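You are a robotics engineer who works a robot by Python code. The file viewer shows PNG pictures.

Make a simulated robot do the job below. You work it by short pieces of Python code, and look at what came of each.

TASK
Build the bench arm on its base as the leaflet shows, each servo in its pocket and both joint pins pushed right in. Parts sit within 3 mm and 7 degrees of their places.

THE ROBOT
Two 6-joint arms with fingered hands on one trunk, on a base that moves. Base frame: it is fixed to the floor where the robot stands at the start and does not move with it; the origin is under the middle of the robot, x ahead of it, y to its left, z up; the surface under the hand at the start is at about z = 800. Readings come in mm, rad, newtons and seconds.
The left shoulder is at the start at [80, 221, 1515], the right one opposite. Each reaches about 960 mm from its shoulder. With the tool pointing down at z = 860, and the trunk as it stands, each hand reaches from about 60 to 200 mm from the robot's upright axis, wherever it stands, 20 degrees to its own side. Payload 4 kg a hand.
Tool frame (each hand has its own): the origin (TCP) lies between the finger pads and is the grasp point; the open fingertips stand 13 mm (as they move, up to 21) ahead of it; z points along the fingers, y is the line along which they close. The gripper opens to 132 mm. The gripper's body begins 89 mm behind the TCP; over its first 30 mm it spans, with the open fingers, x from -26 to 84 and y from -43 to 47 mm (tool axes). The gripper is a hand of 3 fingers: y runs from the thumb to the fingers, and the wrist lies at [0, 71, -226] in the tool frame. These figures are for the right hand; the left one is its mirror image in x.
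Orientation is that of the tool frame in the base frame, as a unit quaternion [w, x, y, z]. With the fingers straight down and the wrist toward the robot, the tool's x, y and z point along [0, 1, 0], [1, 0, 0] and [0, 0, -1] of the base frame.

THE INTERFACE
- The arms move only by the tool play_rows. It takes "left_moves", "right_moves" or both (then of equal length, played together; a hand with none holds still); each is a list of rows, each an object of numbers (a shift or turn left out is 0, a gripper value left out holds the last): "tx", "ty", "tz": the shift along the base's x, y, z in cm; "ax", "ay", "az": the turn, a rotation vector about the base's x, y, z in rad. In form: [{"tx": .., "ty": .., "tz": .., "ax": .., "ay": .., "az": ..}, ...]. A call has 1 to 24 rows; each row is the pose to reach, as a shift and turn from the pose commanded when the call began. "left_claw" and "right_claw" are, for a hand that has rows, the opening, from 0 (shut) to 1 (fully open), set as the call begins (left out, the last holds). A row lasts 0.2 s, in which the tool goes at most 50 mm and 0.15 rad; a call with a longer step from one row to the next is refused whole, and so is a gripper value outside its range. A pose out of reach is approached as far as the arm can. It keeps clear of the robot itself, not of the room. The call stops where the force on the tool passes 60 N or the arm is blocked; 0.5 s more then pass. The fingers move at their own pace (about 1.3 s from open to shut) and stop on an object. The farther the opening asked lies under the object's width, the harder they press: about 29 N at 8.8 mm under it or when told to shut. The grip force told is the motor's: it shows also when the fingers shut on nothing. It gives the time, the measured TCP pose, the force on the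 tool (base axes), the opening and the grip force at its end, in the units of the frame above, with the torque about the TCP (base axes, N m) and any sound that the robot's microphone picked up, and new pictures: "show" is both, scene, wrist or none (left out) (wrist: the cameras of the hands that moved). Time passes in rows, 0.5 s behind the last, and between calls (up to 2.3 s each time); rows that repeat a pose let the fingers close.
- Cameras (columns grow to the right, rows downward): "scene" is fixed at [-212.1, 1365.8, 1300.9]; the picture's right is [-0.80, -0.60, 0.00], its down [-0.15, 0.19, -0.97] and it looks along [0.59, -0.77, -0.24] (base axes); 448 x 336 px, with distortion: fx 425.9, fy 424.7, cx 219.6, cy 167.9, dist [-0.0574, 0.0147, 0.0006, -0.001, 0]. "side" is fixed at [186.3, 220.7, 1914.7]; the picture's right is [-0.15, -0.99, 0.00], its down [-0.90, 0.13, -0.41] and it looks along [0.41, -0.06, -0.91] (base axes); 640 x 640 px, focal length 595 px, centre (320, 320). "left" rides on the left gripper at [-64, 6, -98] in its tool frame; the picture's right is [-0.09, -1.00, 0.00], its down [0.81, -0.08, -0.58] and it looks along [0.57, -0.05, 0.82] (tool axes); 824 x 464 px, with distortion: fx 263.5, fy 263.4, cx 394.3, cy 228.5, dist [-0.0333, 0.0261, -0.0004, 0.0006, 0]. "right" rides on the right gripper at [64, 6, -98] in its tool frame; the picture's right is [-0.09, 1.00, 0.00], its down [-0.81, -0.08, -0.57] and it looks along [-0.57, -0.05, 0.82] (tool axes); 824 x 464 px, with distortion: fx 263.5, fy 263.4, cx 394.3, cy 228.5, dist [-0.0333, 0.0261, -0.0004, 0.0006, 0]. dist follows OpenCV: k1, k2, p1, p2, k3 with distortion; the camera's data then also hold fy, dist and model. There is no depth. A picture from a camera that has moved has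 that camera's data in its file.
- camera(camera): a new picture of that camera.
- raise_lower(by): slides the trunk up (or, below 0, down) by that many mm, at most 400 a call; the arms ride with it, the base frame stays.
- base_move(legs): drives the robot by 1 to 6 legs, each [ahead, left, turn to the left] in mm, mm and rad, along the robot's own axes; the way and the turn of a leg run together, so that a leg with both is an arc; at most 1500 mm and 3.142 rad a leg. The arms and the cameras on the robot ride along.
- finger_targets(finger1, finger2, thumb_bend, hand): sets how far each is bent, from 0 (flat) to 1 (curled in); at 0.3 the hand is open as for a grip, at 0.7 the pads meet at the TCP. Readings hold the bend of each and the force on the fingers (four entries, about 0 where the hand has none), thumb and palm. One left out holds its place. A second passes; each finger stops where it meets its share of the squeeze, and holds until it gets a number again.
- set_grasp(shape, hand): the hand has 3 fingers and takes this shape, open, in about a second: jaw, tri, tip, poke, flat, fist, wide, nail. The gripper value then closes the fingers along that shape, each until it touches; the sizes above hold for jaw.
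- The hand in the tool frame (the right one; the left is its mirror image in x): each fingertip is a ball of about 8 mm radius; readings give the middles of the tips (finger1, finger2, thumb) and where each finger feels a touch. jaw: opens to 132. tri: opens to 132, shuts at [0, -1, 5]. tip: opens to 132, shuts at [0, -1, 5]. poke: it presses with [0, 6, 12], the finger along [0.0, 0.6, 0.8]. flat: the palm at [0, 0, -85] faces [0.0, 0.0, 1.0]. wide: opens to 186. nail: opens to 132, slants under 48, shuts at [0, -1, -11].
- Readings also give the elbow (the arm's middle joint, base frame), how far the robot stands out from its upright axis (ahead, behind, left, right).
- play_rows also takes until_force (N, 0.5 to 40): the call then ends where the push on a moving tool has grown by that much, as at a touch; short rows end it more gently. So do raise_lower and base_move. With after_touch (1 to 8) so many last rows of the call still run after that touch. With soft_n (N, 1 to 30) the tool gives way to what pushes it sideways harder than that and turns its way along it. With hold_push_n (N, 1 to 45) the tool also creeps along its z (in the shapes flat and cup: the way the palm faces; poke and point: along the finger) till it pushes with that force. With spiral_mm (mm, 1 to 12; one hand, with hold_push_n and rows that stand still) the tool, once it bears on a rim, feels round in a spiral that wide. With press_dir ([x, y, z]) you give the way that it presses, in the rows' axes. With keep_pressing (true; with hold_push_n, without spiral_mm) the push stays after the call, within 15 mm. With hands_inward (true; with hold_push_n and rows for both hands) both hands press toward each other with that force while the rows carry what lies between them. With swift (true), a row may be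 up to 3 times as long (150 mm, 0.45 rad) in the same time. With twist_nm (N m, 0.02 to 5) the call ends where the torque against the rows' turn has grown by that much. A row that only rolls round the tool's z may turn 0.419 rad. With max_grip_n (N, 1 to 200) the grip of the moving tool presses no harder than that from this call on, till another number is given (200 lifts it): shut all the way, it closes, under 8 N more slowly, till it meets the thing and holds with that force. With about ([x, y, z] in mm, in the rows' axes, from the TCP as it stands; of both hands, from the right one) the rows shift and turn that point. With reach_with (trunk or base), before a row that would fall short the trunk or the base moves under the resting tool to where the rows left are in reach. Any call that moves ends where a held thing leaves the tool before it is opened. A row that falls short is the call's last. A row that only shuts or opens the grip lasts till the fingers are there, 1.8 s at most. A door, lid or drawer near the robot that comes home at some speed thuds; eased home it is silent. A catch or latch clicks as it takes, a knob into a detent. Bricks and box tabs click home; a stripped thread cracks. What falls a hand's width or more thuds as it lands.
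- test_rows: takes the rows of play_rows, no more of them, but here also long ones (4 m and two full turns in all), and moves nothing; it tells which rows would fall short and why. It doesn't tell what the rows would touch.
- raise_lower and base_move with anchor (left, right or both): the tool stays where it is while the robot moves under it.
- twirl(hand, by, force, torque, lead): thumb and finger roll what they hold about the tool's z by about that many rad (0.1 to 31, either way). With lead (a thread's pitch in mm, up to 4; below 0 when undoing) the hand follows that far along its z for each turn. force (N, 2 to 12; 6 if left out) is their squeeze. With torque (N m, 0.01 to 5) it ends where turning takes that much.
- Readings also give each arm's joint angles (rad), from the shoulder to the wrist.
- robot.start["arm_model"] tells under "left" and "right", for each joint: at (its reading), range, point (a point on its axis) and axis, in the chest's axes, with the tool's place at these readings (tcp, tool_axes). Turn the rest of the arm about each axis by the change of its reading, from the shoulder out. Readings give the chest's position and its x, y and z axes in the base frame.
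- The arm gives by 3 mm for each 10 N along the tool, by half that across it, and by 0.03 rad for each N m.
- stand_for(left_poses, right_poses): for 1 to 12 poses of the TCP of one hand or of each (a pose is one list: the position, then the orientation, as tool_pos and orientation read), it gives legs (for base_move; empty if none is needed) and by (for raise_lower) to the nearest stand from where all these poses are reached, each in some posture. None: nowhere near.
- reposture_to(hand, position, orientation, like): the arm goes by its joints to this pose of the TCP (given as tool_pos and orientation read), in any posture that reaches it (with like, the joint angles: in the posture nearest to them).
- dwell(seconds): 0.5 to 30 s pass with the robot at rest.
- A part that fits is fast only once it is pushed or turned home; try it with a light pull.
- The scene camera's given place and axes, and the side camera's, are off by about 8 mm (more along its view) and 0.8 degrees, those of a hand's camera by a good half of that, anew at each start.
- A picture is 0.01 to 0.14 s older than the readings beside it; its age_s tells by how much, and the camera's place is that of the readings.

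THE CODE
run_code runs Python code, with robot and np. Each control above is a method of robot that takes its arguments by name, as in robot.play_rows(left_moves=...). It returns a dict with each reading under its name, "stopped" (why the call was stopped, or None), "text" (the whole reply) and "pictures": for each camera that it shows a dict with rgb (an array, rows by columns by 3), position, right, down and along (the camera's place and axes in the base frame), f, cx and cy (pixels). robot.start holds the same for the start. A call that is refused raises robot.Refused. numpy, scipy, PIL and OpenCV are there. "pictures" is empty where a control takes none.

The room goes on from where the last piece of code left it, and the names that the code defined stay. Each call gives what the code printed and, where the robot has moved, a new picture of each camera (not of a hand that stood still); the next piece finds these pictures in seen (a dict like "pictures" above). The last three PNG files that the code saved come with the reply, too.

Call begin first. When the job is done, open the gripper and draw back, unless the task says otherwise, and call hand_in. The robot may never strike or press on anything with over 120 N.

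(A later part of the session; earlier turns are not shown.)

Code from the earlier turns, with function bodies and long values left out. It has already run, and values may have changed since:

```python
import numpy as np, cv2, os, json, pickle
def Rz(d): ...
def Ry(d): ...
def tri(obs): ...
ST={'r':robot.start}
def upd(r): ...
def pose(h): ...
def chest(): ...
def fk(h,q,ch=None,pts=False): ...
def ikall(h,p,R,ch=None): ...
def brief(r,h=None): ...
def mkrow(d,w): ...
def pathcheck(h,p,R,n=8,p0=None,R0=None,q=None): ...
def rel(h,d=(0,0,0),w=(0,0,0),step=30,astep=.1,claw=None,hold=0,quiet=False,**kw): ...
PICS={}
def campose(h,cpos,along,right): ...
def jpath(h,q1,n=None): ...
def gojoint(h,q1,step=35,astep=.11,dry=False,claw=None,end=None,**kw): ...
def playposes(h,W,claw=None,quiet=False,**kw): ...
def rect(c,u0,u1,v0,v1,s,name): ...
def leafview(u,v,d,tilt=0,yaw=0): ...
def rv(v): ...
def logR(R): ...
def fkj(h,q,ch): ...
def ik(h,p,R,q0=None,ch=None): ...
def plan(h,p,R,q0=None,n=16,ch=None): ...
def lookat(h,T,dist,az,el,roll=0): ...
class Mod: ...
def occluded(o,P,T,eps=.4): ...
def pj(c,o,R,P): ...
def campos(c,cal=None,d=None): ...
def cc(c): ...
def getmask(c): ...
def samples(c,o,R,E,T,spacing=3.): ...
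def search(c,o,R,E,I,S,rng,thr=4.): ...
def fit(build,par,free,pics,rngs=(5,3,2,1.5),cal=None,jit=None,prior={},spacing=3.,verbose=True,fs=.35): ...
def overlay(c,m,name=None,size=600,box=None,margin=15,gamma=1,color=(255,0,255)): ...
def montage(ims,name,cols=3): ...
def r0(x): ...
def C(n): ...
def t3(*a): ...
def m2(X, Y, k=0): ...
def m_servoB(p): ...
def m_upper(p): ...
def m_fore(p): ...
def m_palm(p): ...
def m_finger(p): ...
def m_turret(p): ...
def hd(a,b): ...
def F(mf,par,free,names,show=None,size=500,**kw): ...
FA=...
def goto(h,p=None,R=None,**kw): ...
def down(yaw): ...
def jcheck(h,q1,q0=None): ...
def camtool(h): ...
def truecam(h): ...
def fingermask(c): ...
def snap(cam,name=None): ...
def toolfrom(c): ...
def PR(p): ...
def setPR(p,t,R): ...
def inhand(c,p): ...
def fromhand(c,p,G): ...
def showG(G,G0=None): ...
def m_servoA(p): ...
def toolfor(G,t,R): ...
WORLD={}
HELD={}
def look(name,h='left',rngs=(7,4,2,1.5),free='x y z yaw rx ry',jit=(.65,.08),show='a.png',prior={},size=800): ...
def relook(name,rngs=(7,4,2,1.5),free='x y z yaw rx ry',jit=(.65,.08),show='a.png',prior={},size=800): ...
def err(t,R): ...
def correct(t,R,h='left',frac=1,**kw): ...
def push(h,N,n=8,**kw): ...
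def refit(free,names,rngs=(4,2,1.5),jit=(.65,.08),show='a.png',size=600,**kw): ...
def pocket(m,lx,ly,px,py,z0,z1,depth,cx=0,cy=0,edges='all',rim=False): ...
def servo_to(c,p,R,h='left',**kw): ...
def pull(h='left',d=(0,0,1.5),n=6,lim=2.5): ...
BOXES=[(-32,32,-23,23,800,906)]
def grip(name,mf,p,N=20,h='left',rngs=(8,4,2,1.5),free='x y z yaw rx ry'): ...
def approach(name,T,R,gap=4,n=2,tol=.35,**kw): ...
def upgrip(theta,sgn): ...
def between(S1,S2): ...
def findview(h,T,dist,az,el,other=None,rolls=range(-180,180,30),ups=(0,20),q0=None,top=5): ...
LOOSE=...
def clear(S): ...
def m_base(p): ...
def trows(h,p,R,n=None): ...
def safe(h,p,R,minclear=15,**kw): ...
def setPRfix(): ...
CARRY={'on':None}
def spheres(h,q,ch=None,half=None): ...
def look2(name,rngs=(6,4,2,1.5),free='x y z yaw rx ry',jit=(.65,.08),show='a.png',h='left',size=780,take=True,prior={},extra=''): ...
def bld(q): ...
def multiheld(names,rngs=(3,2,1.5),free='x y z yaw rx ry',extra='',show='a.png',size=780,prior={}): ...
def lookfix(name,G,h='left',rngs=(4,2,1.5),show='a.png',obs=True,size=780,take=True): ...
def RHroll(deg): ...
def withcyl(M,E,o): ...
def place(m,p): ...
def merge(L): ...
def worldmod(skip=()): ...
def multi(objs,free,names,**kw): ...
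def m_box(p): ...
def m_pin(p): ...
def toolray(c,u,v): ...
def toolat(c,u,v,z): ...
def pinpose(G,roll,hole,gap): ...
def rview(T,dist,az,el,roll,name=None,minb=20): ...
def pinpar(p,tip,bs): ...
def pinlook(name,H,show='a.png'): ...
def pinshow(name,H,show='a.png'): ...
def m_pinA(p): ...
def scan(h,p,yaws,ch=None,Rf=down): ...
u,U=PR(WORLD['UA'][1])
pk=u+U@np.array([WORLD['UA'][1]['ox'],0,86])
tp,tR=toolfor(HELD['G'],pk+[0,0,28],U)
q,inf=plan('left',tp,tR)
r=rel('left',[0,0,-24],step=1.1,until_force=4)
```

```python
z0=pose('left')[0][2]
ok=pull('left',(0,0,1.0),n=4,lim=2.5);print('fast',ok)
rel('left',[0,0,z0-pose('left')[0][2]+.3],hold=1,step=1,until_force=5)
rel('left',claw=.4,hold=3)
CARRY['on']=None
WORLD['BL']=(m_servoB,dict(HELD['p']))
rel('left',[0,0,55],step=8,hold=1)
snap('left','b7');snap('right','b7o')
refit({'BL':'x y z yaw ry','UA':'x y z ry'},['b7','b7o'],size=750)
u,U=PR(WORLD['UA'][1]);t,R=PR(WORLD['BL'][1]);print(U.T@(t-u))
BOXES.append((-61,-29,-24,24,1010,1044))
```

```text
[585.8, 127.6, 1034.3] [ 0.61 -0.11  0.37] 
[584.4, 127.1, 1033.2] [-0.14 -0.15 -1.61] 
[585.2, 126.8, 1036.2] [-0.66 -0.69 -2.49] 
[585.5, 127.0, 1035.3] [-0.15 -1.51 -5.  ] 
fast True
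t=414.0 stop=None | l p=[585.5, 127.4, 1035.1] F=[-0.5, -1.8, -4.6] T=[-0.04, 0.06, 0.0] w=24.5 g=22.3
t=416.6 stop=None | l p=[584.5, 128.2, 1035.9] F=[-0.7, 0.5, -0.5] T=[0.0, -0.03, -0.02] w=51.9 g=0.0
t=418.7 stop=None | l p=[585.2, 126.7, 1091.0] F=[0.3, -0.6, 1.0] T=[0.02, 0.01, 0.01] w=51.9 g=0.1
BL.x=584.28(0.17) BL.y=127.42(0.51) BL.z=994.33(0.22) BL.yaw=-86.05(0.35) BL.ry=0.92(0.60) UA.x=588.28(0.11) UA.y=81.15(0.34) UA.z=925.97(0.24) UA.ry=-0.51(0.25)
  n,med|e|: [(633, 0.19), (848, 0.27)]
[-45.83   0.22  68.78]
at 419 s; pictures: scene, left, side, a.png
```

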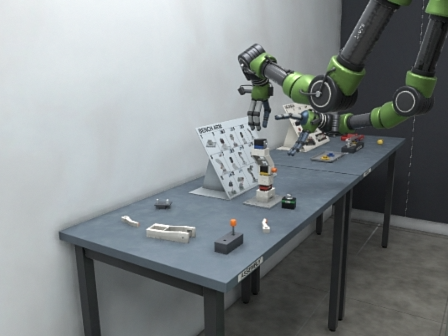

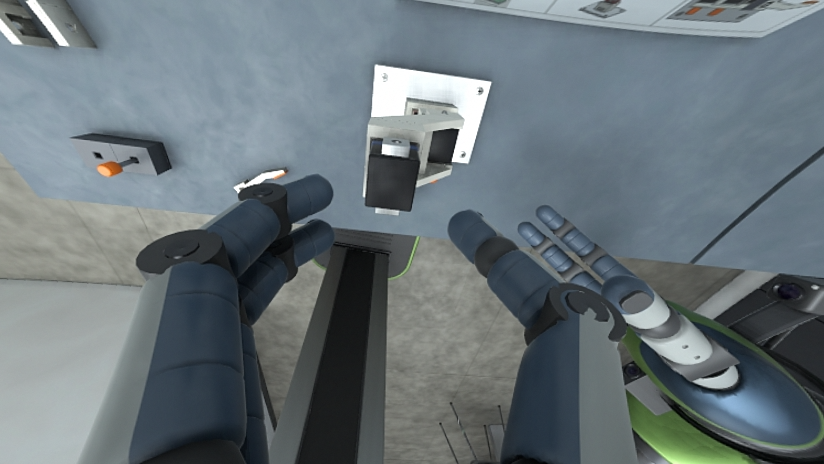

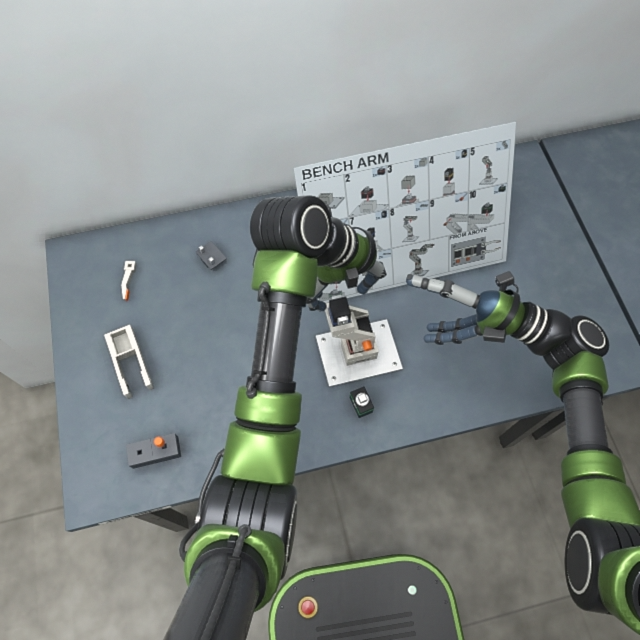

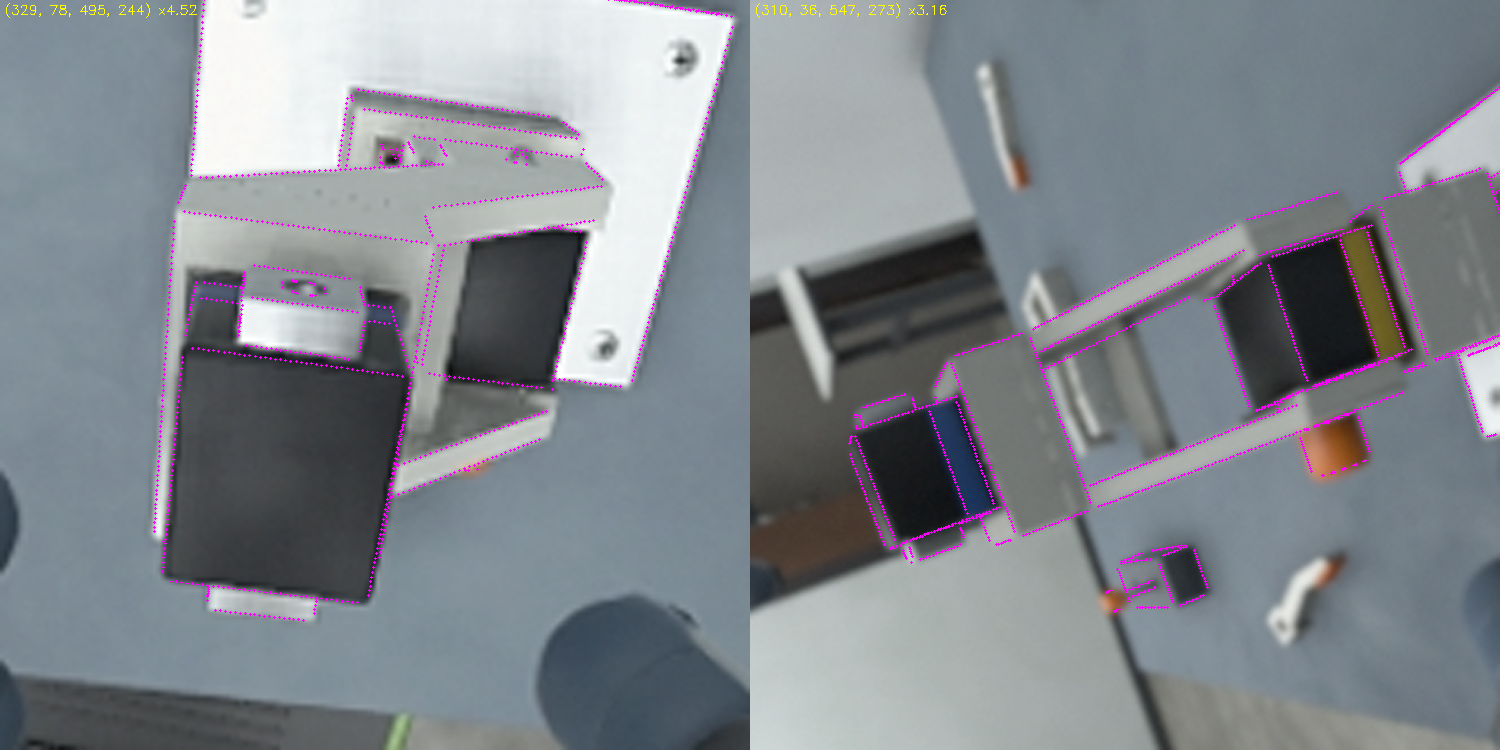

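```python
print(FA)
cp,cR=chest()
f,FR=PR(FA);gp=f+FR@np.array([10,0,12]);print(gp)
t,R=PR(WORLD['BL'][1]);ax2=t+R@np.array([0,0,37.36]);print('axis2',ax2)
for dx,dy,dz in((0,0,0),(0,0,-100),(60,0,-60),(60,60,-60)):
    ch=(cp+[dx,dy,dz],cR);print(dx,dy,dz)
    scan('left',gp,[FA['yaw']+270,FA['yaw']+90],ch);scan('left',gp+[0,0,100],[FA['yaw']+270],ch);scan('left',ax2+[0,-10,45],[185],ch)
```

```text
{'x': 586.2516790458891, 'y': 517.3661111271512, 'z': 815.540300253687, 'yaw': 15.564261473560315, 'cw': 32.07051458032065, 'W': 53.090318689910184, 'z0': -14.584732992641545, 'z1': 14.672543681179269, 'z1b': 14.859119462321393, 'z2': 8.423328978824177, 'gap': 34.668651103375005, 't': 6.583461174569652, 'x1': 68.27527086203376, 'x2': 122.61943997257964, 'px': 46.5, 'py': 30.5, 'dep': 18.0, 'rh': 3.3}
[595.88 520.05 827.54]
axis2 [ 584.44  126.83 1031.69]
0 0 0
285.5642614735603 [ 0.2   0.56  0.    0.6  -0.71 -1.27 -1.24] 25.2 0.4
105.56426147356032 [ 0.44  0.56  0.    0.6   0.69 -1.32  1.18] 29.0 0.4
285.5642614735603 [ 0.2   0.57  0.    0.83 -0.7  -1.49 -1.4 ] 0.0 0.52
185 [-0.47  0.39  0.    1.55 -0.36 -1.34 -2.6 ] 0.0 0.4
0 0 -100
285.5642614735603 [ 0.2   0.57  0.    0.83 -0.7  -1.49 -1.4 ] 0.0 0.52
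105.56426147356032 [ 0.45  0.59  0.    0.78  0.69 -1.53  1.32] 0.0 0.48
285.5642614735603 [ 0.2   0.52  0.    1.2  -0.7  -1.74 -1.6 ] 0.0 0.27
185 [-0.47  0.49  0.    1.7  -0.35 -1.58 -2.69] 0.0 0.31
60 0 -60
285.5642614735603 [ 0.22  0.38  0.    1.01 -0.7  -1.47 -1.41] 0.0 0.54
105.56426147356032 [ 0.5   0.42  0.    0.94  0.68 -1.55  1.28] 0.0 0.46
285.5642614735603 [ 0.22  0.34  0.    1.36 -0.7  -1.71 -1.61] 0.0 0.29
185 [-0.53  0.32  0.    1.85 -0.38 -1.57 -2.63] 0.0 0.37
60 60 -60
285.5642614735603 [ 0.1   0.35  0.    1.05 -0.68 -1.56 -1.33] 0.0 0.45
105.56426147356032 [ 0.39  0.33  0.    1.08  0.7  -1.52  1.39] 0.0 0.49
285.5642614735603 [ 0.1   0.31  0.    1.4  -0.7  -1.8  -1.53] 0.0 0.21
185 [-0.63  0.4   0.    1.73 -0.44 -1.57 -2.54] 0.0 0.44
at 419 s; pictures: none, as the robot has not moved
```

```python
p,R=pose('right');safe('right',p+[-30,-110,20],R,step=25)
safe('left',np.array([540,380,1110.]),down(110),step=30)
pt=np.array([590,500,1040.]);Rt=down(FA['yaw']+270)
q1,e,mg=ik('left',pt,Rt,[.2,.5,0,1,-.7,-1.5,-1.4]);print(q1,e,mg)
if jcheck('left',q1)>30: gojoint('left',q1,end=(pt,Rt),claw=.62)
r=upd(robot.raise_lower(by=-100));brief(r)
WORLD['FA']=(m_fore,FA);FA.setdefault('rx',0);FA.setdefault('ry',0)
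c=snap('left','f0');refit({'FA':'x y yaw'},['f0'],rngs=(8,4,2,1.5),jit=(.5,.05),size=900)
```

```text
t=420.8 stop=None | r p=[531.2, -117.1, 1061.2] F=[-1.0, -0.7, 0.4] T=[-0.03, -0.01, 0.01] w=131.8 g=0.1
t=423.8 stop=None | l p=[538.9, 380.5, 1110.2] F=[-0.2, 0.2, 0.4] T=[-0.01, 0.03, 0.02] w=51.9 g=0.1
[ 0.16  0.49  0.    1.29 -0.71 -1.8  -1.62] 0.0021267612482459806 0.2027518664986978
jpath min [ 537.72  378.31 1039.65] max [ 675.55  500.   1112.91] clear 173 PIN
t=430.8 stop=None | l p=[590.0, 499.2, 1038.9] F=[-0.4, -0.1, -0.2] T=[-0.02, 0.01, 0.01] w=81.3 g=0.1
t=432.7 stop=None | l p=[590.2, 500.5, 939.7] F=[1.0, -0.7, 0.1] T=[-0.01, -0.02, 0.01] w=81.3 g=0.0 | r p=[529.7, -117.3, 960.7] F=[0.3, 0.8, -0.2] T=[-0.01, 0.03, 0.0] w=131.8 g=0.1
FA.x=587.52(0.56) FA.y=518.78(0.54) FA.yaw=15.59(0.10)
  n,med|e|: [(237, 0.12)]
at 433 s; pictures: scene, right, left, side, a.png
```

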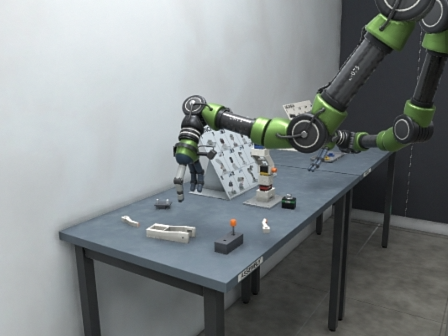

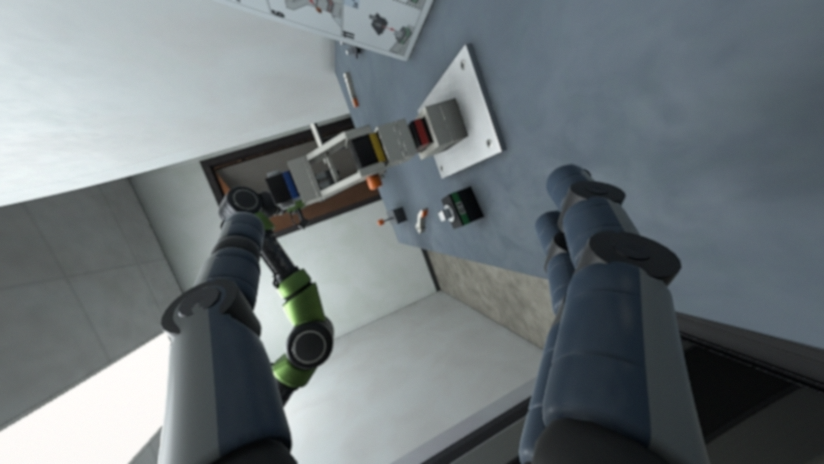

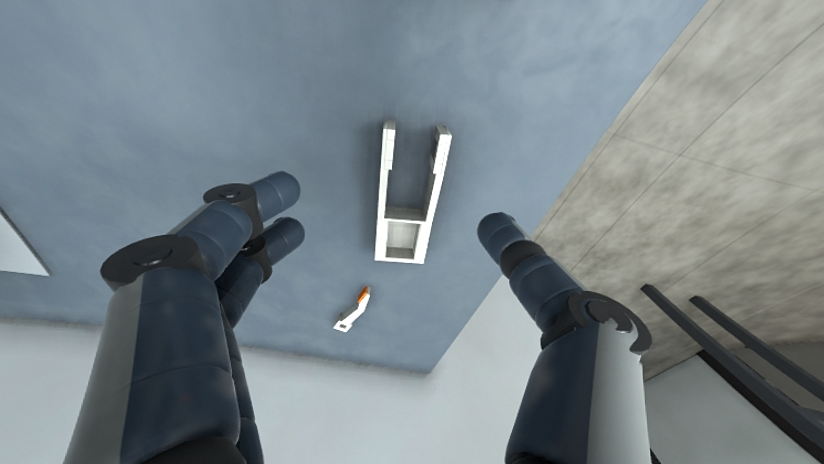

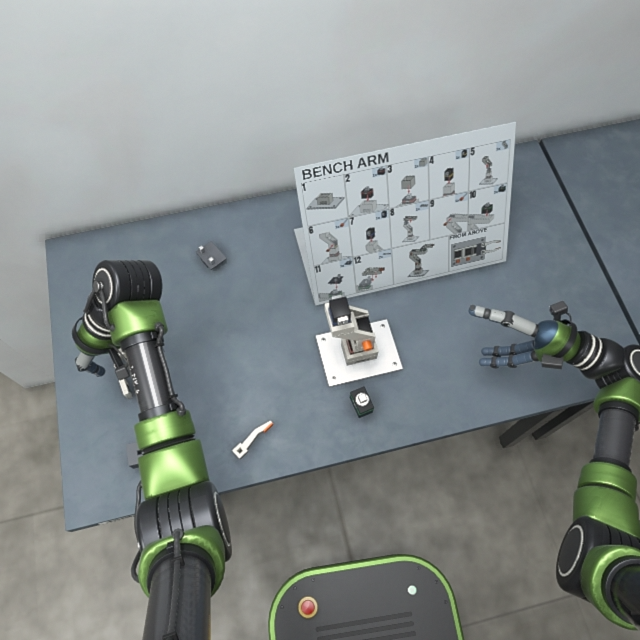

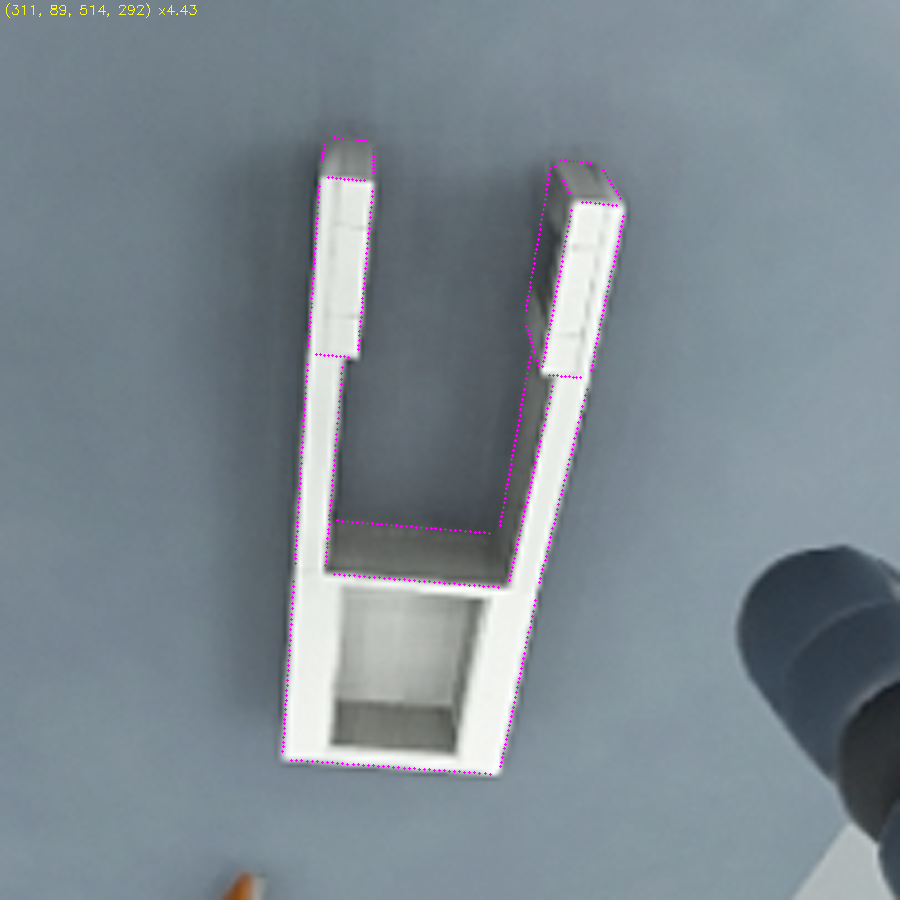

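```python
LOOSE.pop('FA')
FA=WORLD['FA'][1]
def gpos(): 
    f,FR=PR(FA);return f+FR@np.array([12,0,12]),down(FA['yaw']+270)
gp,RG=gpos()
servo_to(PICS['f0'],gp+[0,0,30],RG,step=12,hold=1)
c=snap('left','f1');refit({'FA':'x y yaw'},['f1'],rngs=(6,3,1.5),jit=(.4,.05),show=None)
gp,RG=gpos()
servo_to(c,gp,RG,step=3,until_force=4,hold=1)
mf,p=WORLD.pop('FA')
p=grip('f2',mf,p,N=28)
```

```text
t=434.9 stop=None | l p=[597.5, 520.8, 857.6] F=[0.2, -0.1, -0.2] T=[0.0, 0.02, 0.05] w=81.3 g=0.1
FA.x=586.45(0.43) FA.y=517.45(0.42) FA.yaw=15.47(0.08)
  n,med|e|: [(364, 0.18)]
t=437.4 stop=None | l p=[596.6, 522.7, 828.2] F=[-0.2, -0.4, 0.3] T=[-0.03, 0.0, 0.02] w=81.3 g=0.0
t=440.3 stop=None | l p=[596.6, 522.6, 828.1] F=[0.3, 0.3, -0.5] T=[0.0, 0.03, 0.02] w=47.9 g=27.8
[[-11.7, 33.0, 5.6], [11.4, 33.1, 4.6], [0.0, -29.1, 3.1]] [14.3, 14.2, 0.0, 0.0, 28.5, 0.0]
x=587.18(0.67) y=519.32(0.67) z=815.52(0.67) yaw=14.89(0.09) rx=1.42(0.18) ry=-0.12(0.11)
  n,med|e|: [(372, 0.18)]
in hand t [-11.62   0.57  10.26] change [ 1.21 -1.6   0.03] rot [1.42 0.14 0.57]
  d [-0. -0.  0. -0. -0.  0.] tool [598.27 522.92 825.76] read [596.6 522.6 828.1]
at 440 s; pictures: scene, left, side, a.png
```

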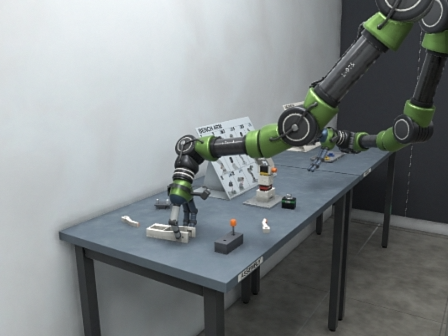

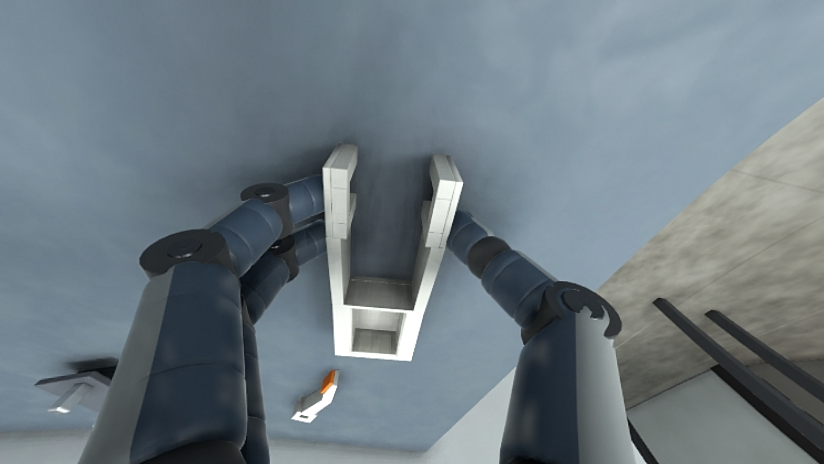

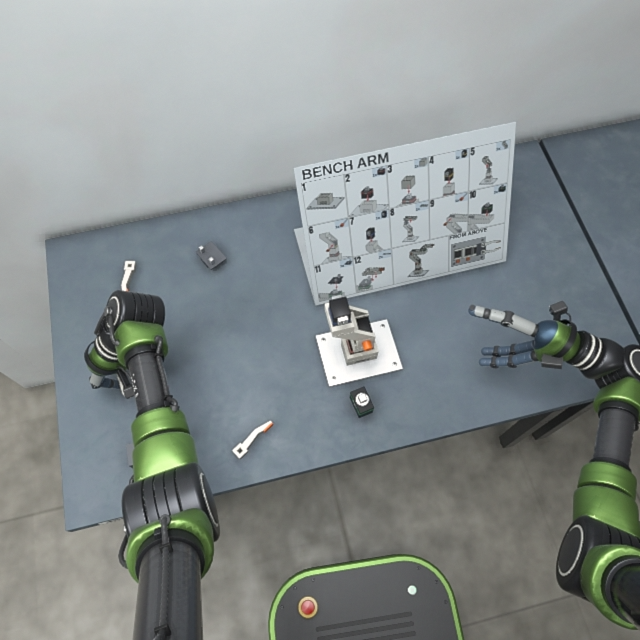

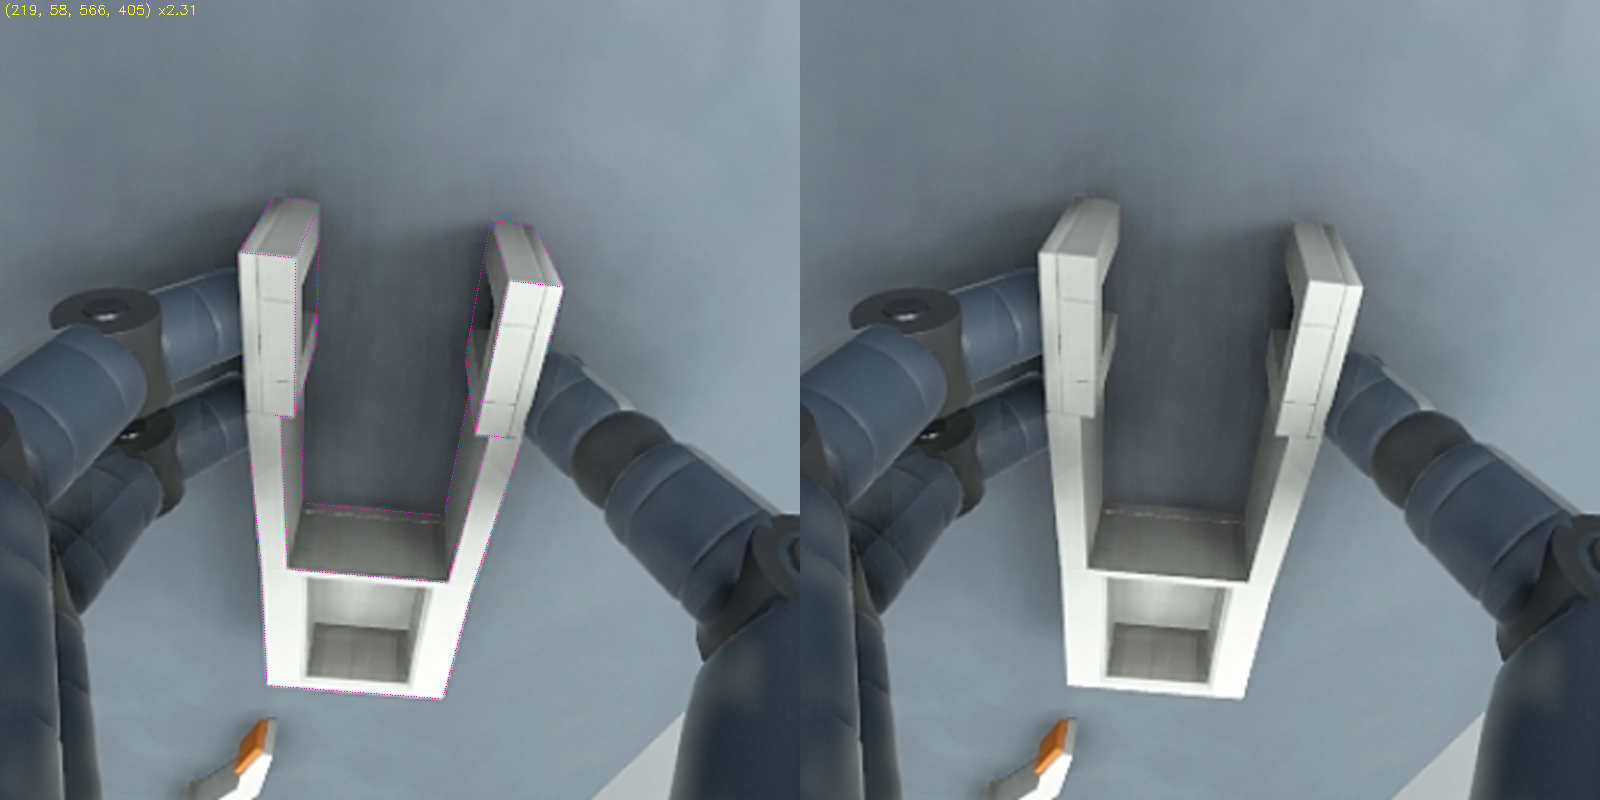

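```python
CARRY['on']='left'
rel('left',[0,0,50],step=7)
p=look('f3',rngs=(7,4,2,1.5),show=None)
p0,R0=pose('left')
safe('left',np.array([570,450,1000.]),down(255),step=20)
safe('left',np.array([560,330,1100.]),down(205),step=20)
t,R=PR(WORLD['BL'][1]);ax2=t+R@np.array([0,0,37.36]);u,U=PR(WORLD['UA'][1])
tp,tR=toolfor(HELD['G'],ax2+[0,0,60],U);print(tp,plan('left',tp,tR))
p=look('f4',rngs=(7,4,2,1.5))
print(ST['r']['left_joint angles'])
```

```text
t=442.4 stop=None | l p=[596.5, 524.1, 877.2] F=[-0.1, -0.5, -1.1] T=[-0.03, 0.02, 0.01] w=47.9 g=28.2
x=587.40(0.67) y=518.28(0.67) z=866.73(0.67) yaw=14.66(0.09) rx=1.34(0.17) ry=0.72(0.11)
  n,med|e|: [(371, 0.2)]
in hand t [-11.75   0.54  10.09] change [-0.13 -0.03 -0.17] rot [ 0.05 -0.79  0.  ]
  d [ 0.  0.  0.  0. -0.  0.] tool [598.63 521.87 876.79] read [596.5 524.1 877.2]
t=444.6 stop=None | l p=[570.6, 448.1, 1000.5] F=[0.3, -0.1, 0.0] T=[0.02, 0.06, -0.01] w=48.3 g=27.6
t=447.1 stop=None | l p=[560.3, 329.2, 1098.8] F=[-0.5, -0.2, -0.1] T=[0.03, 0.03, 0.01] w=48.3 g=28.2
[ 586.31  115.39 1101.98] (array([-0.46,  0.54,  0.  ,  1.72, -0.34, -1.64, -2.69]), {'err': 0.0, 'margin': 0.25, 'j5': np.float64(1.64), 'dj': np.float64(0.03), 'clear': (30, 'tower')})
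x=555.53(0.29) y=338.57(0.45) z=1088.89(0.36) yaw=-65.74(0.08) rx=0.72(0.15) ry=0.48(0.10)
  n,med|e|: [(610, 0.24)]
in hand t [-11.79   0.34  10.14] change [-0.04 -0.2   0.05] rot [-0.19 -0.15  0.01]
  d [-0.36 -0.19 -0.   -0.04  0.09 -0.07] tool [ 560.82  328.07 1099.07] read [ 560.3  329.2 1098.8]
[-0.101, 0.358, 0.0, 2.012, -0.344, -1.735, -2.761]
at 447 s; pictures: scene, left, side, a.png
```

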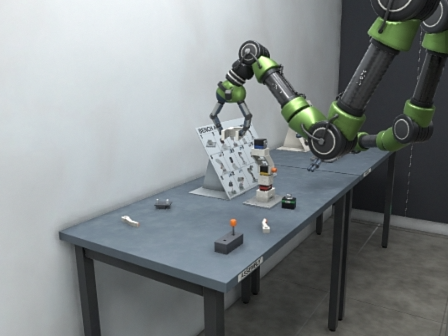

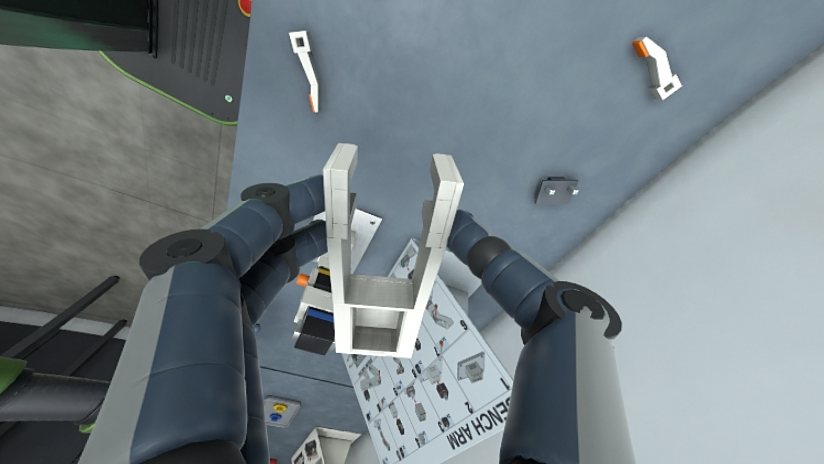

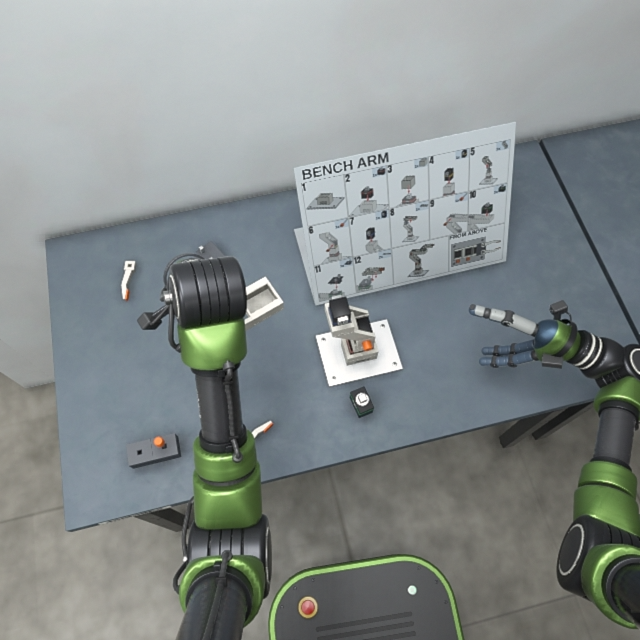

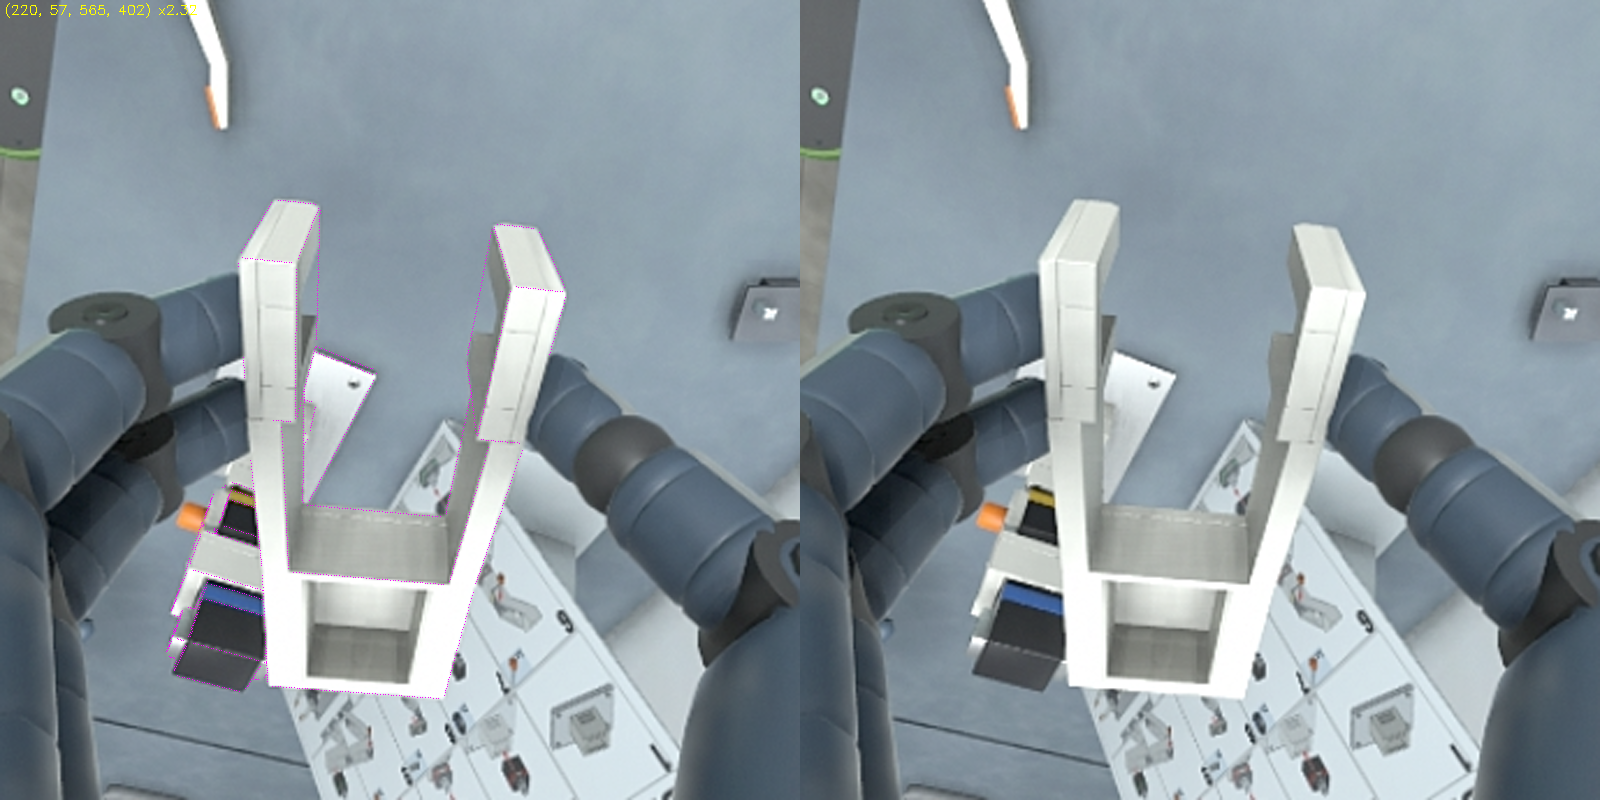

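```python
safe('left',tp,tR,step=15,hold=1)
tp2,tR2=toolfor(HELD['G'],ax2,U);q2=plan('left',tp2,tR2)[0]
SL=[spheres('left',ST['r']['left_joint angles']),spheres('left',q2)]
for az,el in((215,0),(230,0),(215,-10)):
    print(az,el);V=findview('right',ax2+[0,0,10],220,az,el,other=SL,top=3)
```

```text
t=451.3 stop=None | l p=[585.2, 115.7, 1102.6] F=[-0.4, -0.5, -0.7] T=[0.02, -0.02, 0.02] w=48.3 g=27.9
215 0
(150, 20, 0.48, 96, 43, array([-0.57, -0.41,  0.  ,  2.08, -1.76, -0.63, -0.55]), array([ 482.95,   80.35, 1073.14]))
(-90, 20, 0.57, 43, 45, array([ 0.12, -0.18,  0.  ,  1.99,  0.7 , -1.27, -1.07]), array([ 515.89,   33.3 , 1043.4 ]))
(30, 20, 0.69, 44, 42, array([-0.08, -0.22,  0.  ,  1.48,  2.17, -1.32, -0.3 ]), array([ 484.65,   77.92, 1008.53]))
230 0
(60, 20, 0.52, 31, 57, array([ 0.  , -0.19,  0.  ,  1.47,  2.34, -1.43,  0.27]), array([ 489.77,   62.93, 1021.55]))
(-90, 0, 0.29, 33, 33, array([ 0.17,  0.16,  0.  ,  1.62,  0.89, -1.72, -1.54]), array([ 515.77,   49.1 , 1043.4 ]))
(90, 20, 0.23, 50, 45, array([-0.12, -0.31,  0.  ,  1.68,  2.63, -1.04,  0.54]), array([ 485.28,   66.7 , 1039.98]))
215 -10
(-60, 0, 0.52, 53, 47, array([ 0.15,  0.01,  0.  ,  1.45,  1.34, -1.49, -1.44]), array([ 499.57,   69.15, 1026.44]))
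(150, 20, 0.65, 91, 46, array([-0.57, -0.4 ,  0.  ,  1.91, -2.14, -0.76, -0.06]), array([ 479.84,   78.17, 1053.59]))
(120, 0, 0.64, 44, 44, array([-0.7 , -0.27,  0.  ,  1.7 , -2.22, -1.08, -0.61]), array([ 502.01,   67.37, 1020.92]))
at 451 s; pictures: scene, left, side
```

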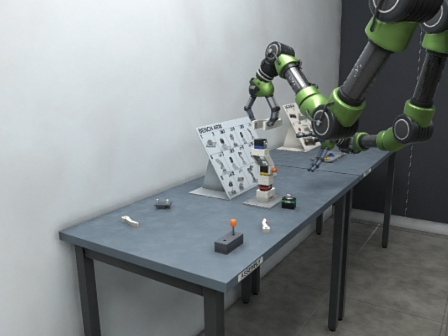

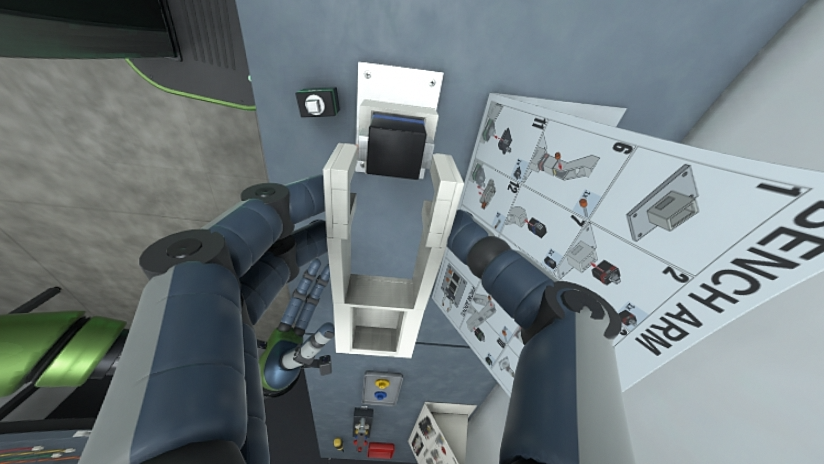

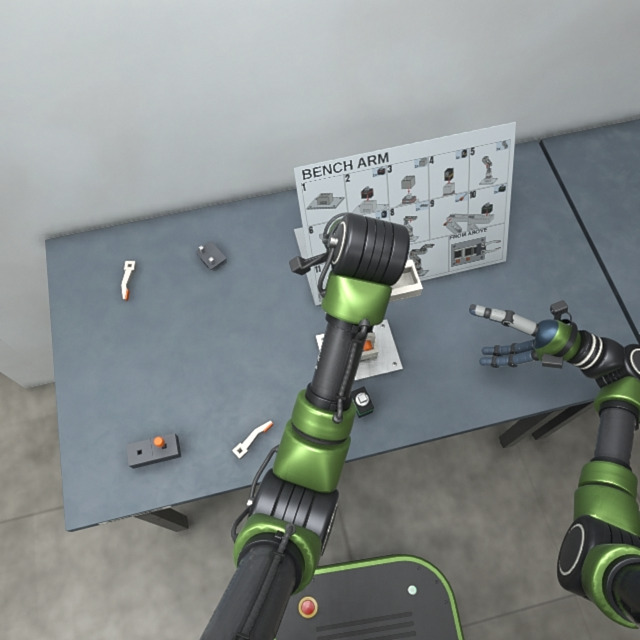

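```python
def rgo(p,R,minb=25,**kw):
    q=np.array(ST['r']['right_joint angles']);p0,R0=pose('right');w=logR(R@R0.T);SL=spheres('left',ST['r']['left_joint angles']);b=1e9
    for i in range(1,9):
        q=ik('right',p0+(p-p0)*i/8,rv(w*i/8)@R0,q)[0];b=min(b,between(spheres('right',q),SL))
    print('gap to left',round(b));assert b>minb
    return safe('right',p,R,hold=2,step=25,**kw)
V=findview('right',ax2+[0,0,10],240,222,0,other=SL,rolls=(45,60,75),top=3)
rgo(V[0][7],V[0][8])
p=look2('f5',rngs=(7,4,2,1.5));err(ax2,U)
```

```text
(45, 20, 0.57, 53, 57, array([-0.  , -0.25,  0.  ,  1.5 ,  2.25, -1.44, -0.02]), array([ 471.14,   58.68, 1014.1 ]))
(60, 20, 0.42, 53, 74, array([-0.09, -0.3 ,  0.  ,  1.56,  2.45, -1.3 ,  0.09]), array([ 466.93,   63.35, 1021.55]))
(45, 0, 0.27, 45, 30, array([-0.16, -0.18,  0.  ,  1.36,  2.59, -1.42, -0.44]), array([ 494.58,   41.78, 1042.34]))
gap to left 59
t=454.2 stop=None | r p=[470.6, 59.1, 1015.8] F=[-1.7, 0.0, -0.7] T=[0.0, 0.0, -0.02] w=131.8 g=0.1
x=585.00(0.10) y=127.65(0.11) z=1092.69(0.14) yaw=-84.69(0.07) rx=-1.41(0.13) ry=-0.39(0.07)
  n,med|e|: [(811, 0.26), (796, 0.52)]
in hand t [-11.74  -0.27  10.25] change [ 0.05 -0.61  0.12] rot [-1.04 -0.16 -0.04]
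  d [-0.67 -0.14  0.47  0.02  0.12 -0.02] [ 1.42 -0.97 -1.39 -0.03 -0.05 -0.07] tool [ 586.16  116.18 1103.19]
  to target: world [ -0.57  -0.82 -61.01] assembly XYZ [  0.77  -0.64 -61.01] rot deg (assembly) [ 1.49 -0.12 -0.2 ]
at 454 s; pictures: scene, right, side, a.png
```

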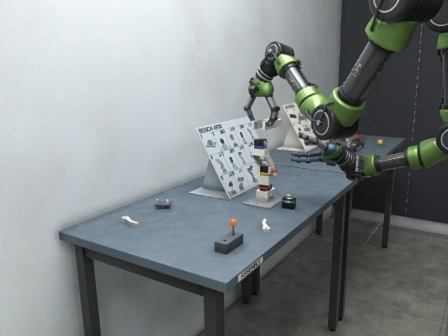

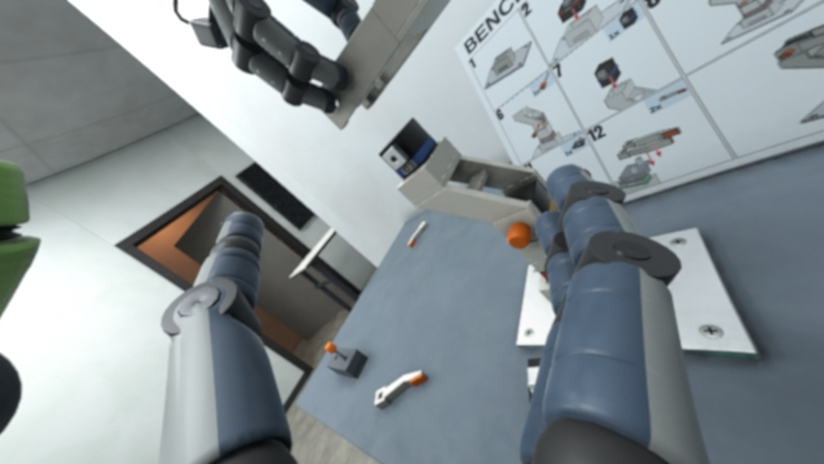

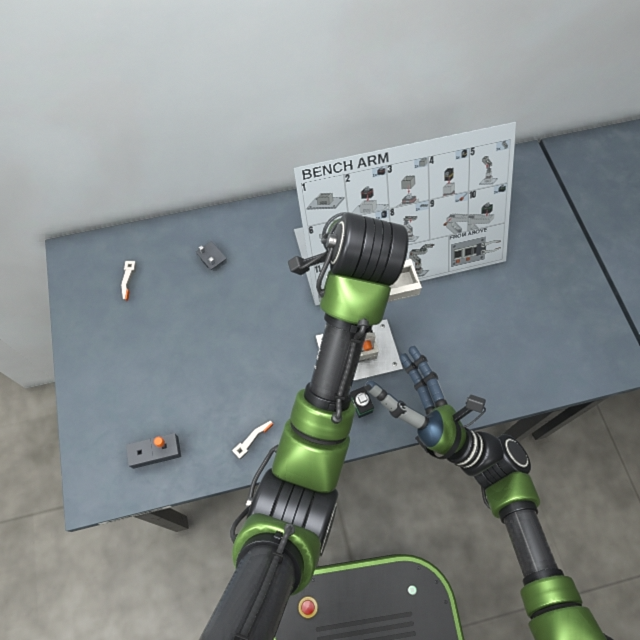

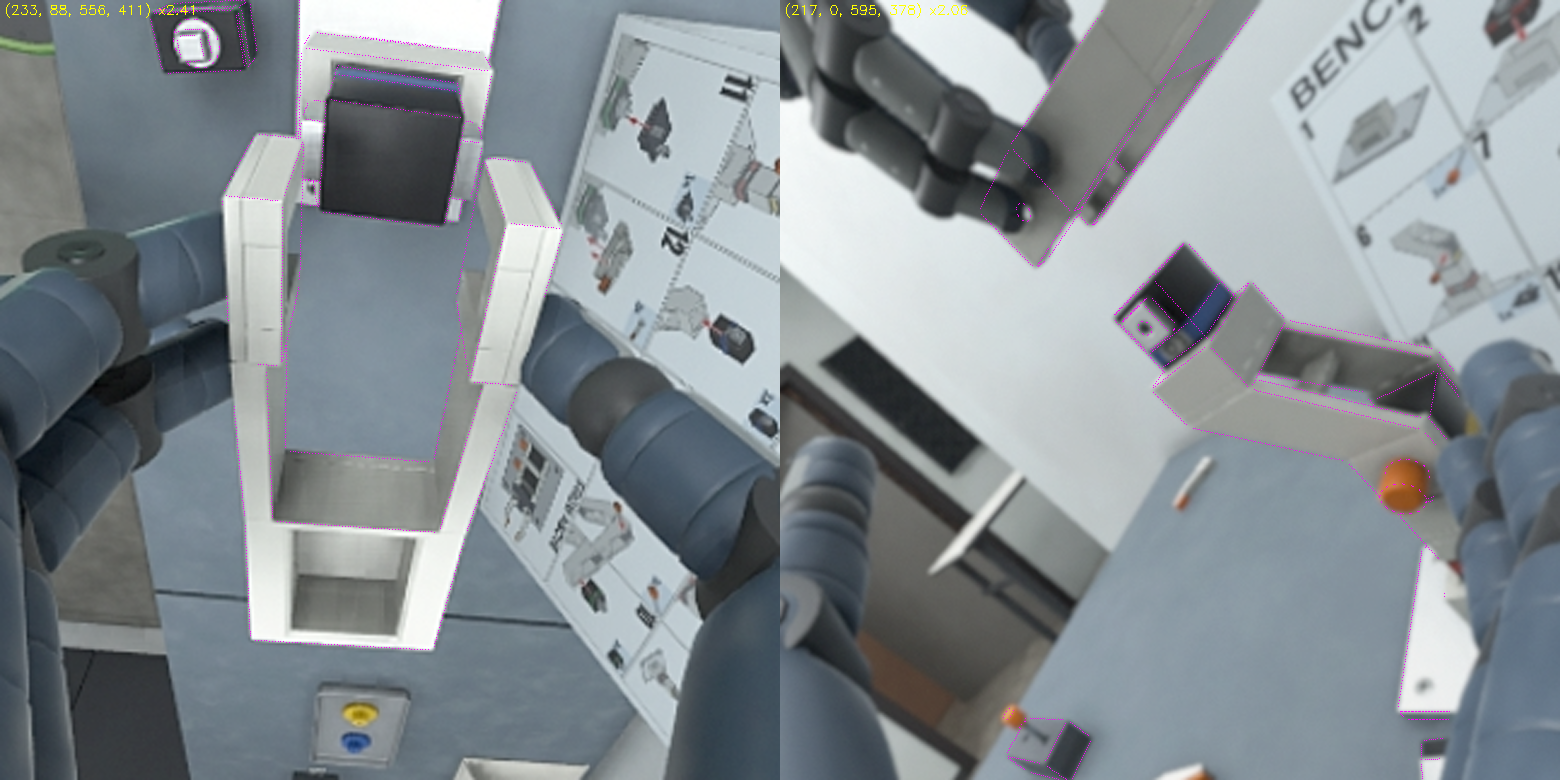

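```python
refit({'BL':'x y z yaw rx ry','UA':'x y z yaw rx ry'},['b7','b7o','f5','f5o'],show=None,rngs=(3,2,1.5))
t,R=PR(WORLD['BL'][1]);ax2=t+R@np.array([0,0,37.36]);u,U=PR(WORLD['UA'][1]);print(ax2,U.T@(t-u))
RF=Rz(-85.1)@Ry(-.3)
p=look2('f5',take=False,rngs=(3,2,1.5),show=None)
correct(ax2+[0,0,31],RF,quiet=True)
p=look2('f6',rngs=(6,3,1.5));d,w=err(ax2+[0,0,31],RF)
```

```text
BL.x=584.29(0.24) BL.y=126.61(0.24) BL.z=994.50(0.15) BL.yaw=-85.54(0.21) BL.rx=-0.11(0.29) BL.ry=-0.55(0.28) UA.x=588.39(0.12) UA.y=80.84(0.17) UA.z=926.40(0.16) UA.yaw=-85.06(0.14) UA.rx=0.22(0.15) UA.ry=-0.96(0.13)
  n,med|e|: [(621, 0.19), (863, 0.26), (467, 0.2), (632, 0.39)]
[ 584.34  126.97 1031.86] [-44.8    0.13  68.87]
x=584.92(0.10) y=127.78(0.11) z=1092.96(0.14) yaw=-84.70(0.07) rx=-1.35(0.13) ry=-0.41(0.07)
  n,med|e|: [(811, 0.22), (799, 0.44)]
in hand t [-11.75  -0.28  10.23] change [-0.   -0.   -0.03] rot [0.04 0.   0.01]
  d [-0.8   0.01  0.69  0.01  0.1  -0.02] [ 1.41 -1.04 -1.09 -0.05 -0.07 -0.06] tool [ 586.06  116.31 1103.43]
  to target: world [ -0.58  -0.81 -30.09] assembly XYZ [  0.75  -0.65 -30.09] rot deg (assembly) [ 1.35  0.11 -0.39]
x=585.21(0.08) y=126.32(0.09) z=1063.08(0.10) yaw=-84.77(0.07) rx=0.08(0.10) ry=-0.00(0.06)
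  n,med|e|: [(828, 0.24), (858, 0.32)]
in hand t [-11.68  -0.38  10.25] change [ 0.07 -0.1   0.02] rot [ 0.48 -0.08  0.04]
  d [-0.29  0.75  0.04 -0.02  0.14  0.02] [ 1.15  1.09 -0.53 -0.03 -0.07 -0.01] tool [ 586.08  114.83 1073.51]
  to target: world [-0.88  0.66 -0.22] assembly XYZ [-0.73 -0.82 -0.22] rot deg (assembly) [-0.08 -0.3  -0.33]
at 456 s; pictures: scene, left, side, a.png
```

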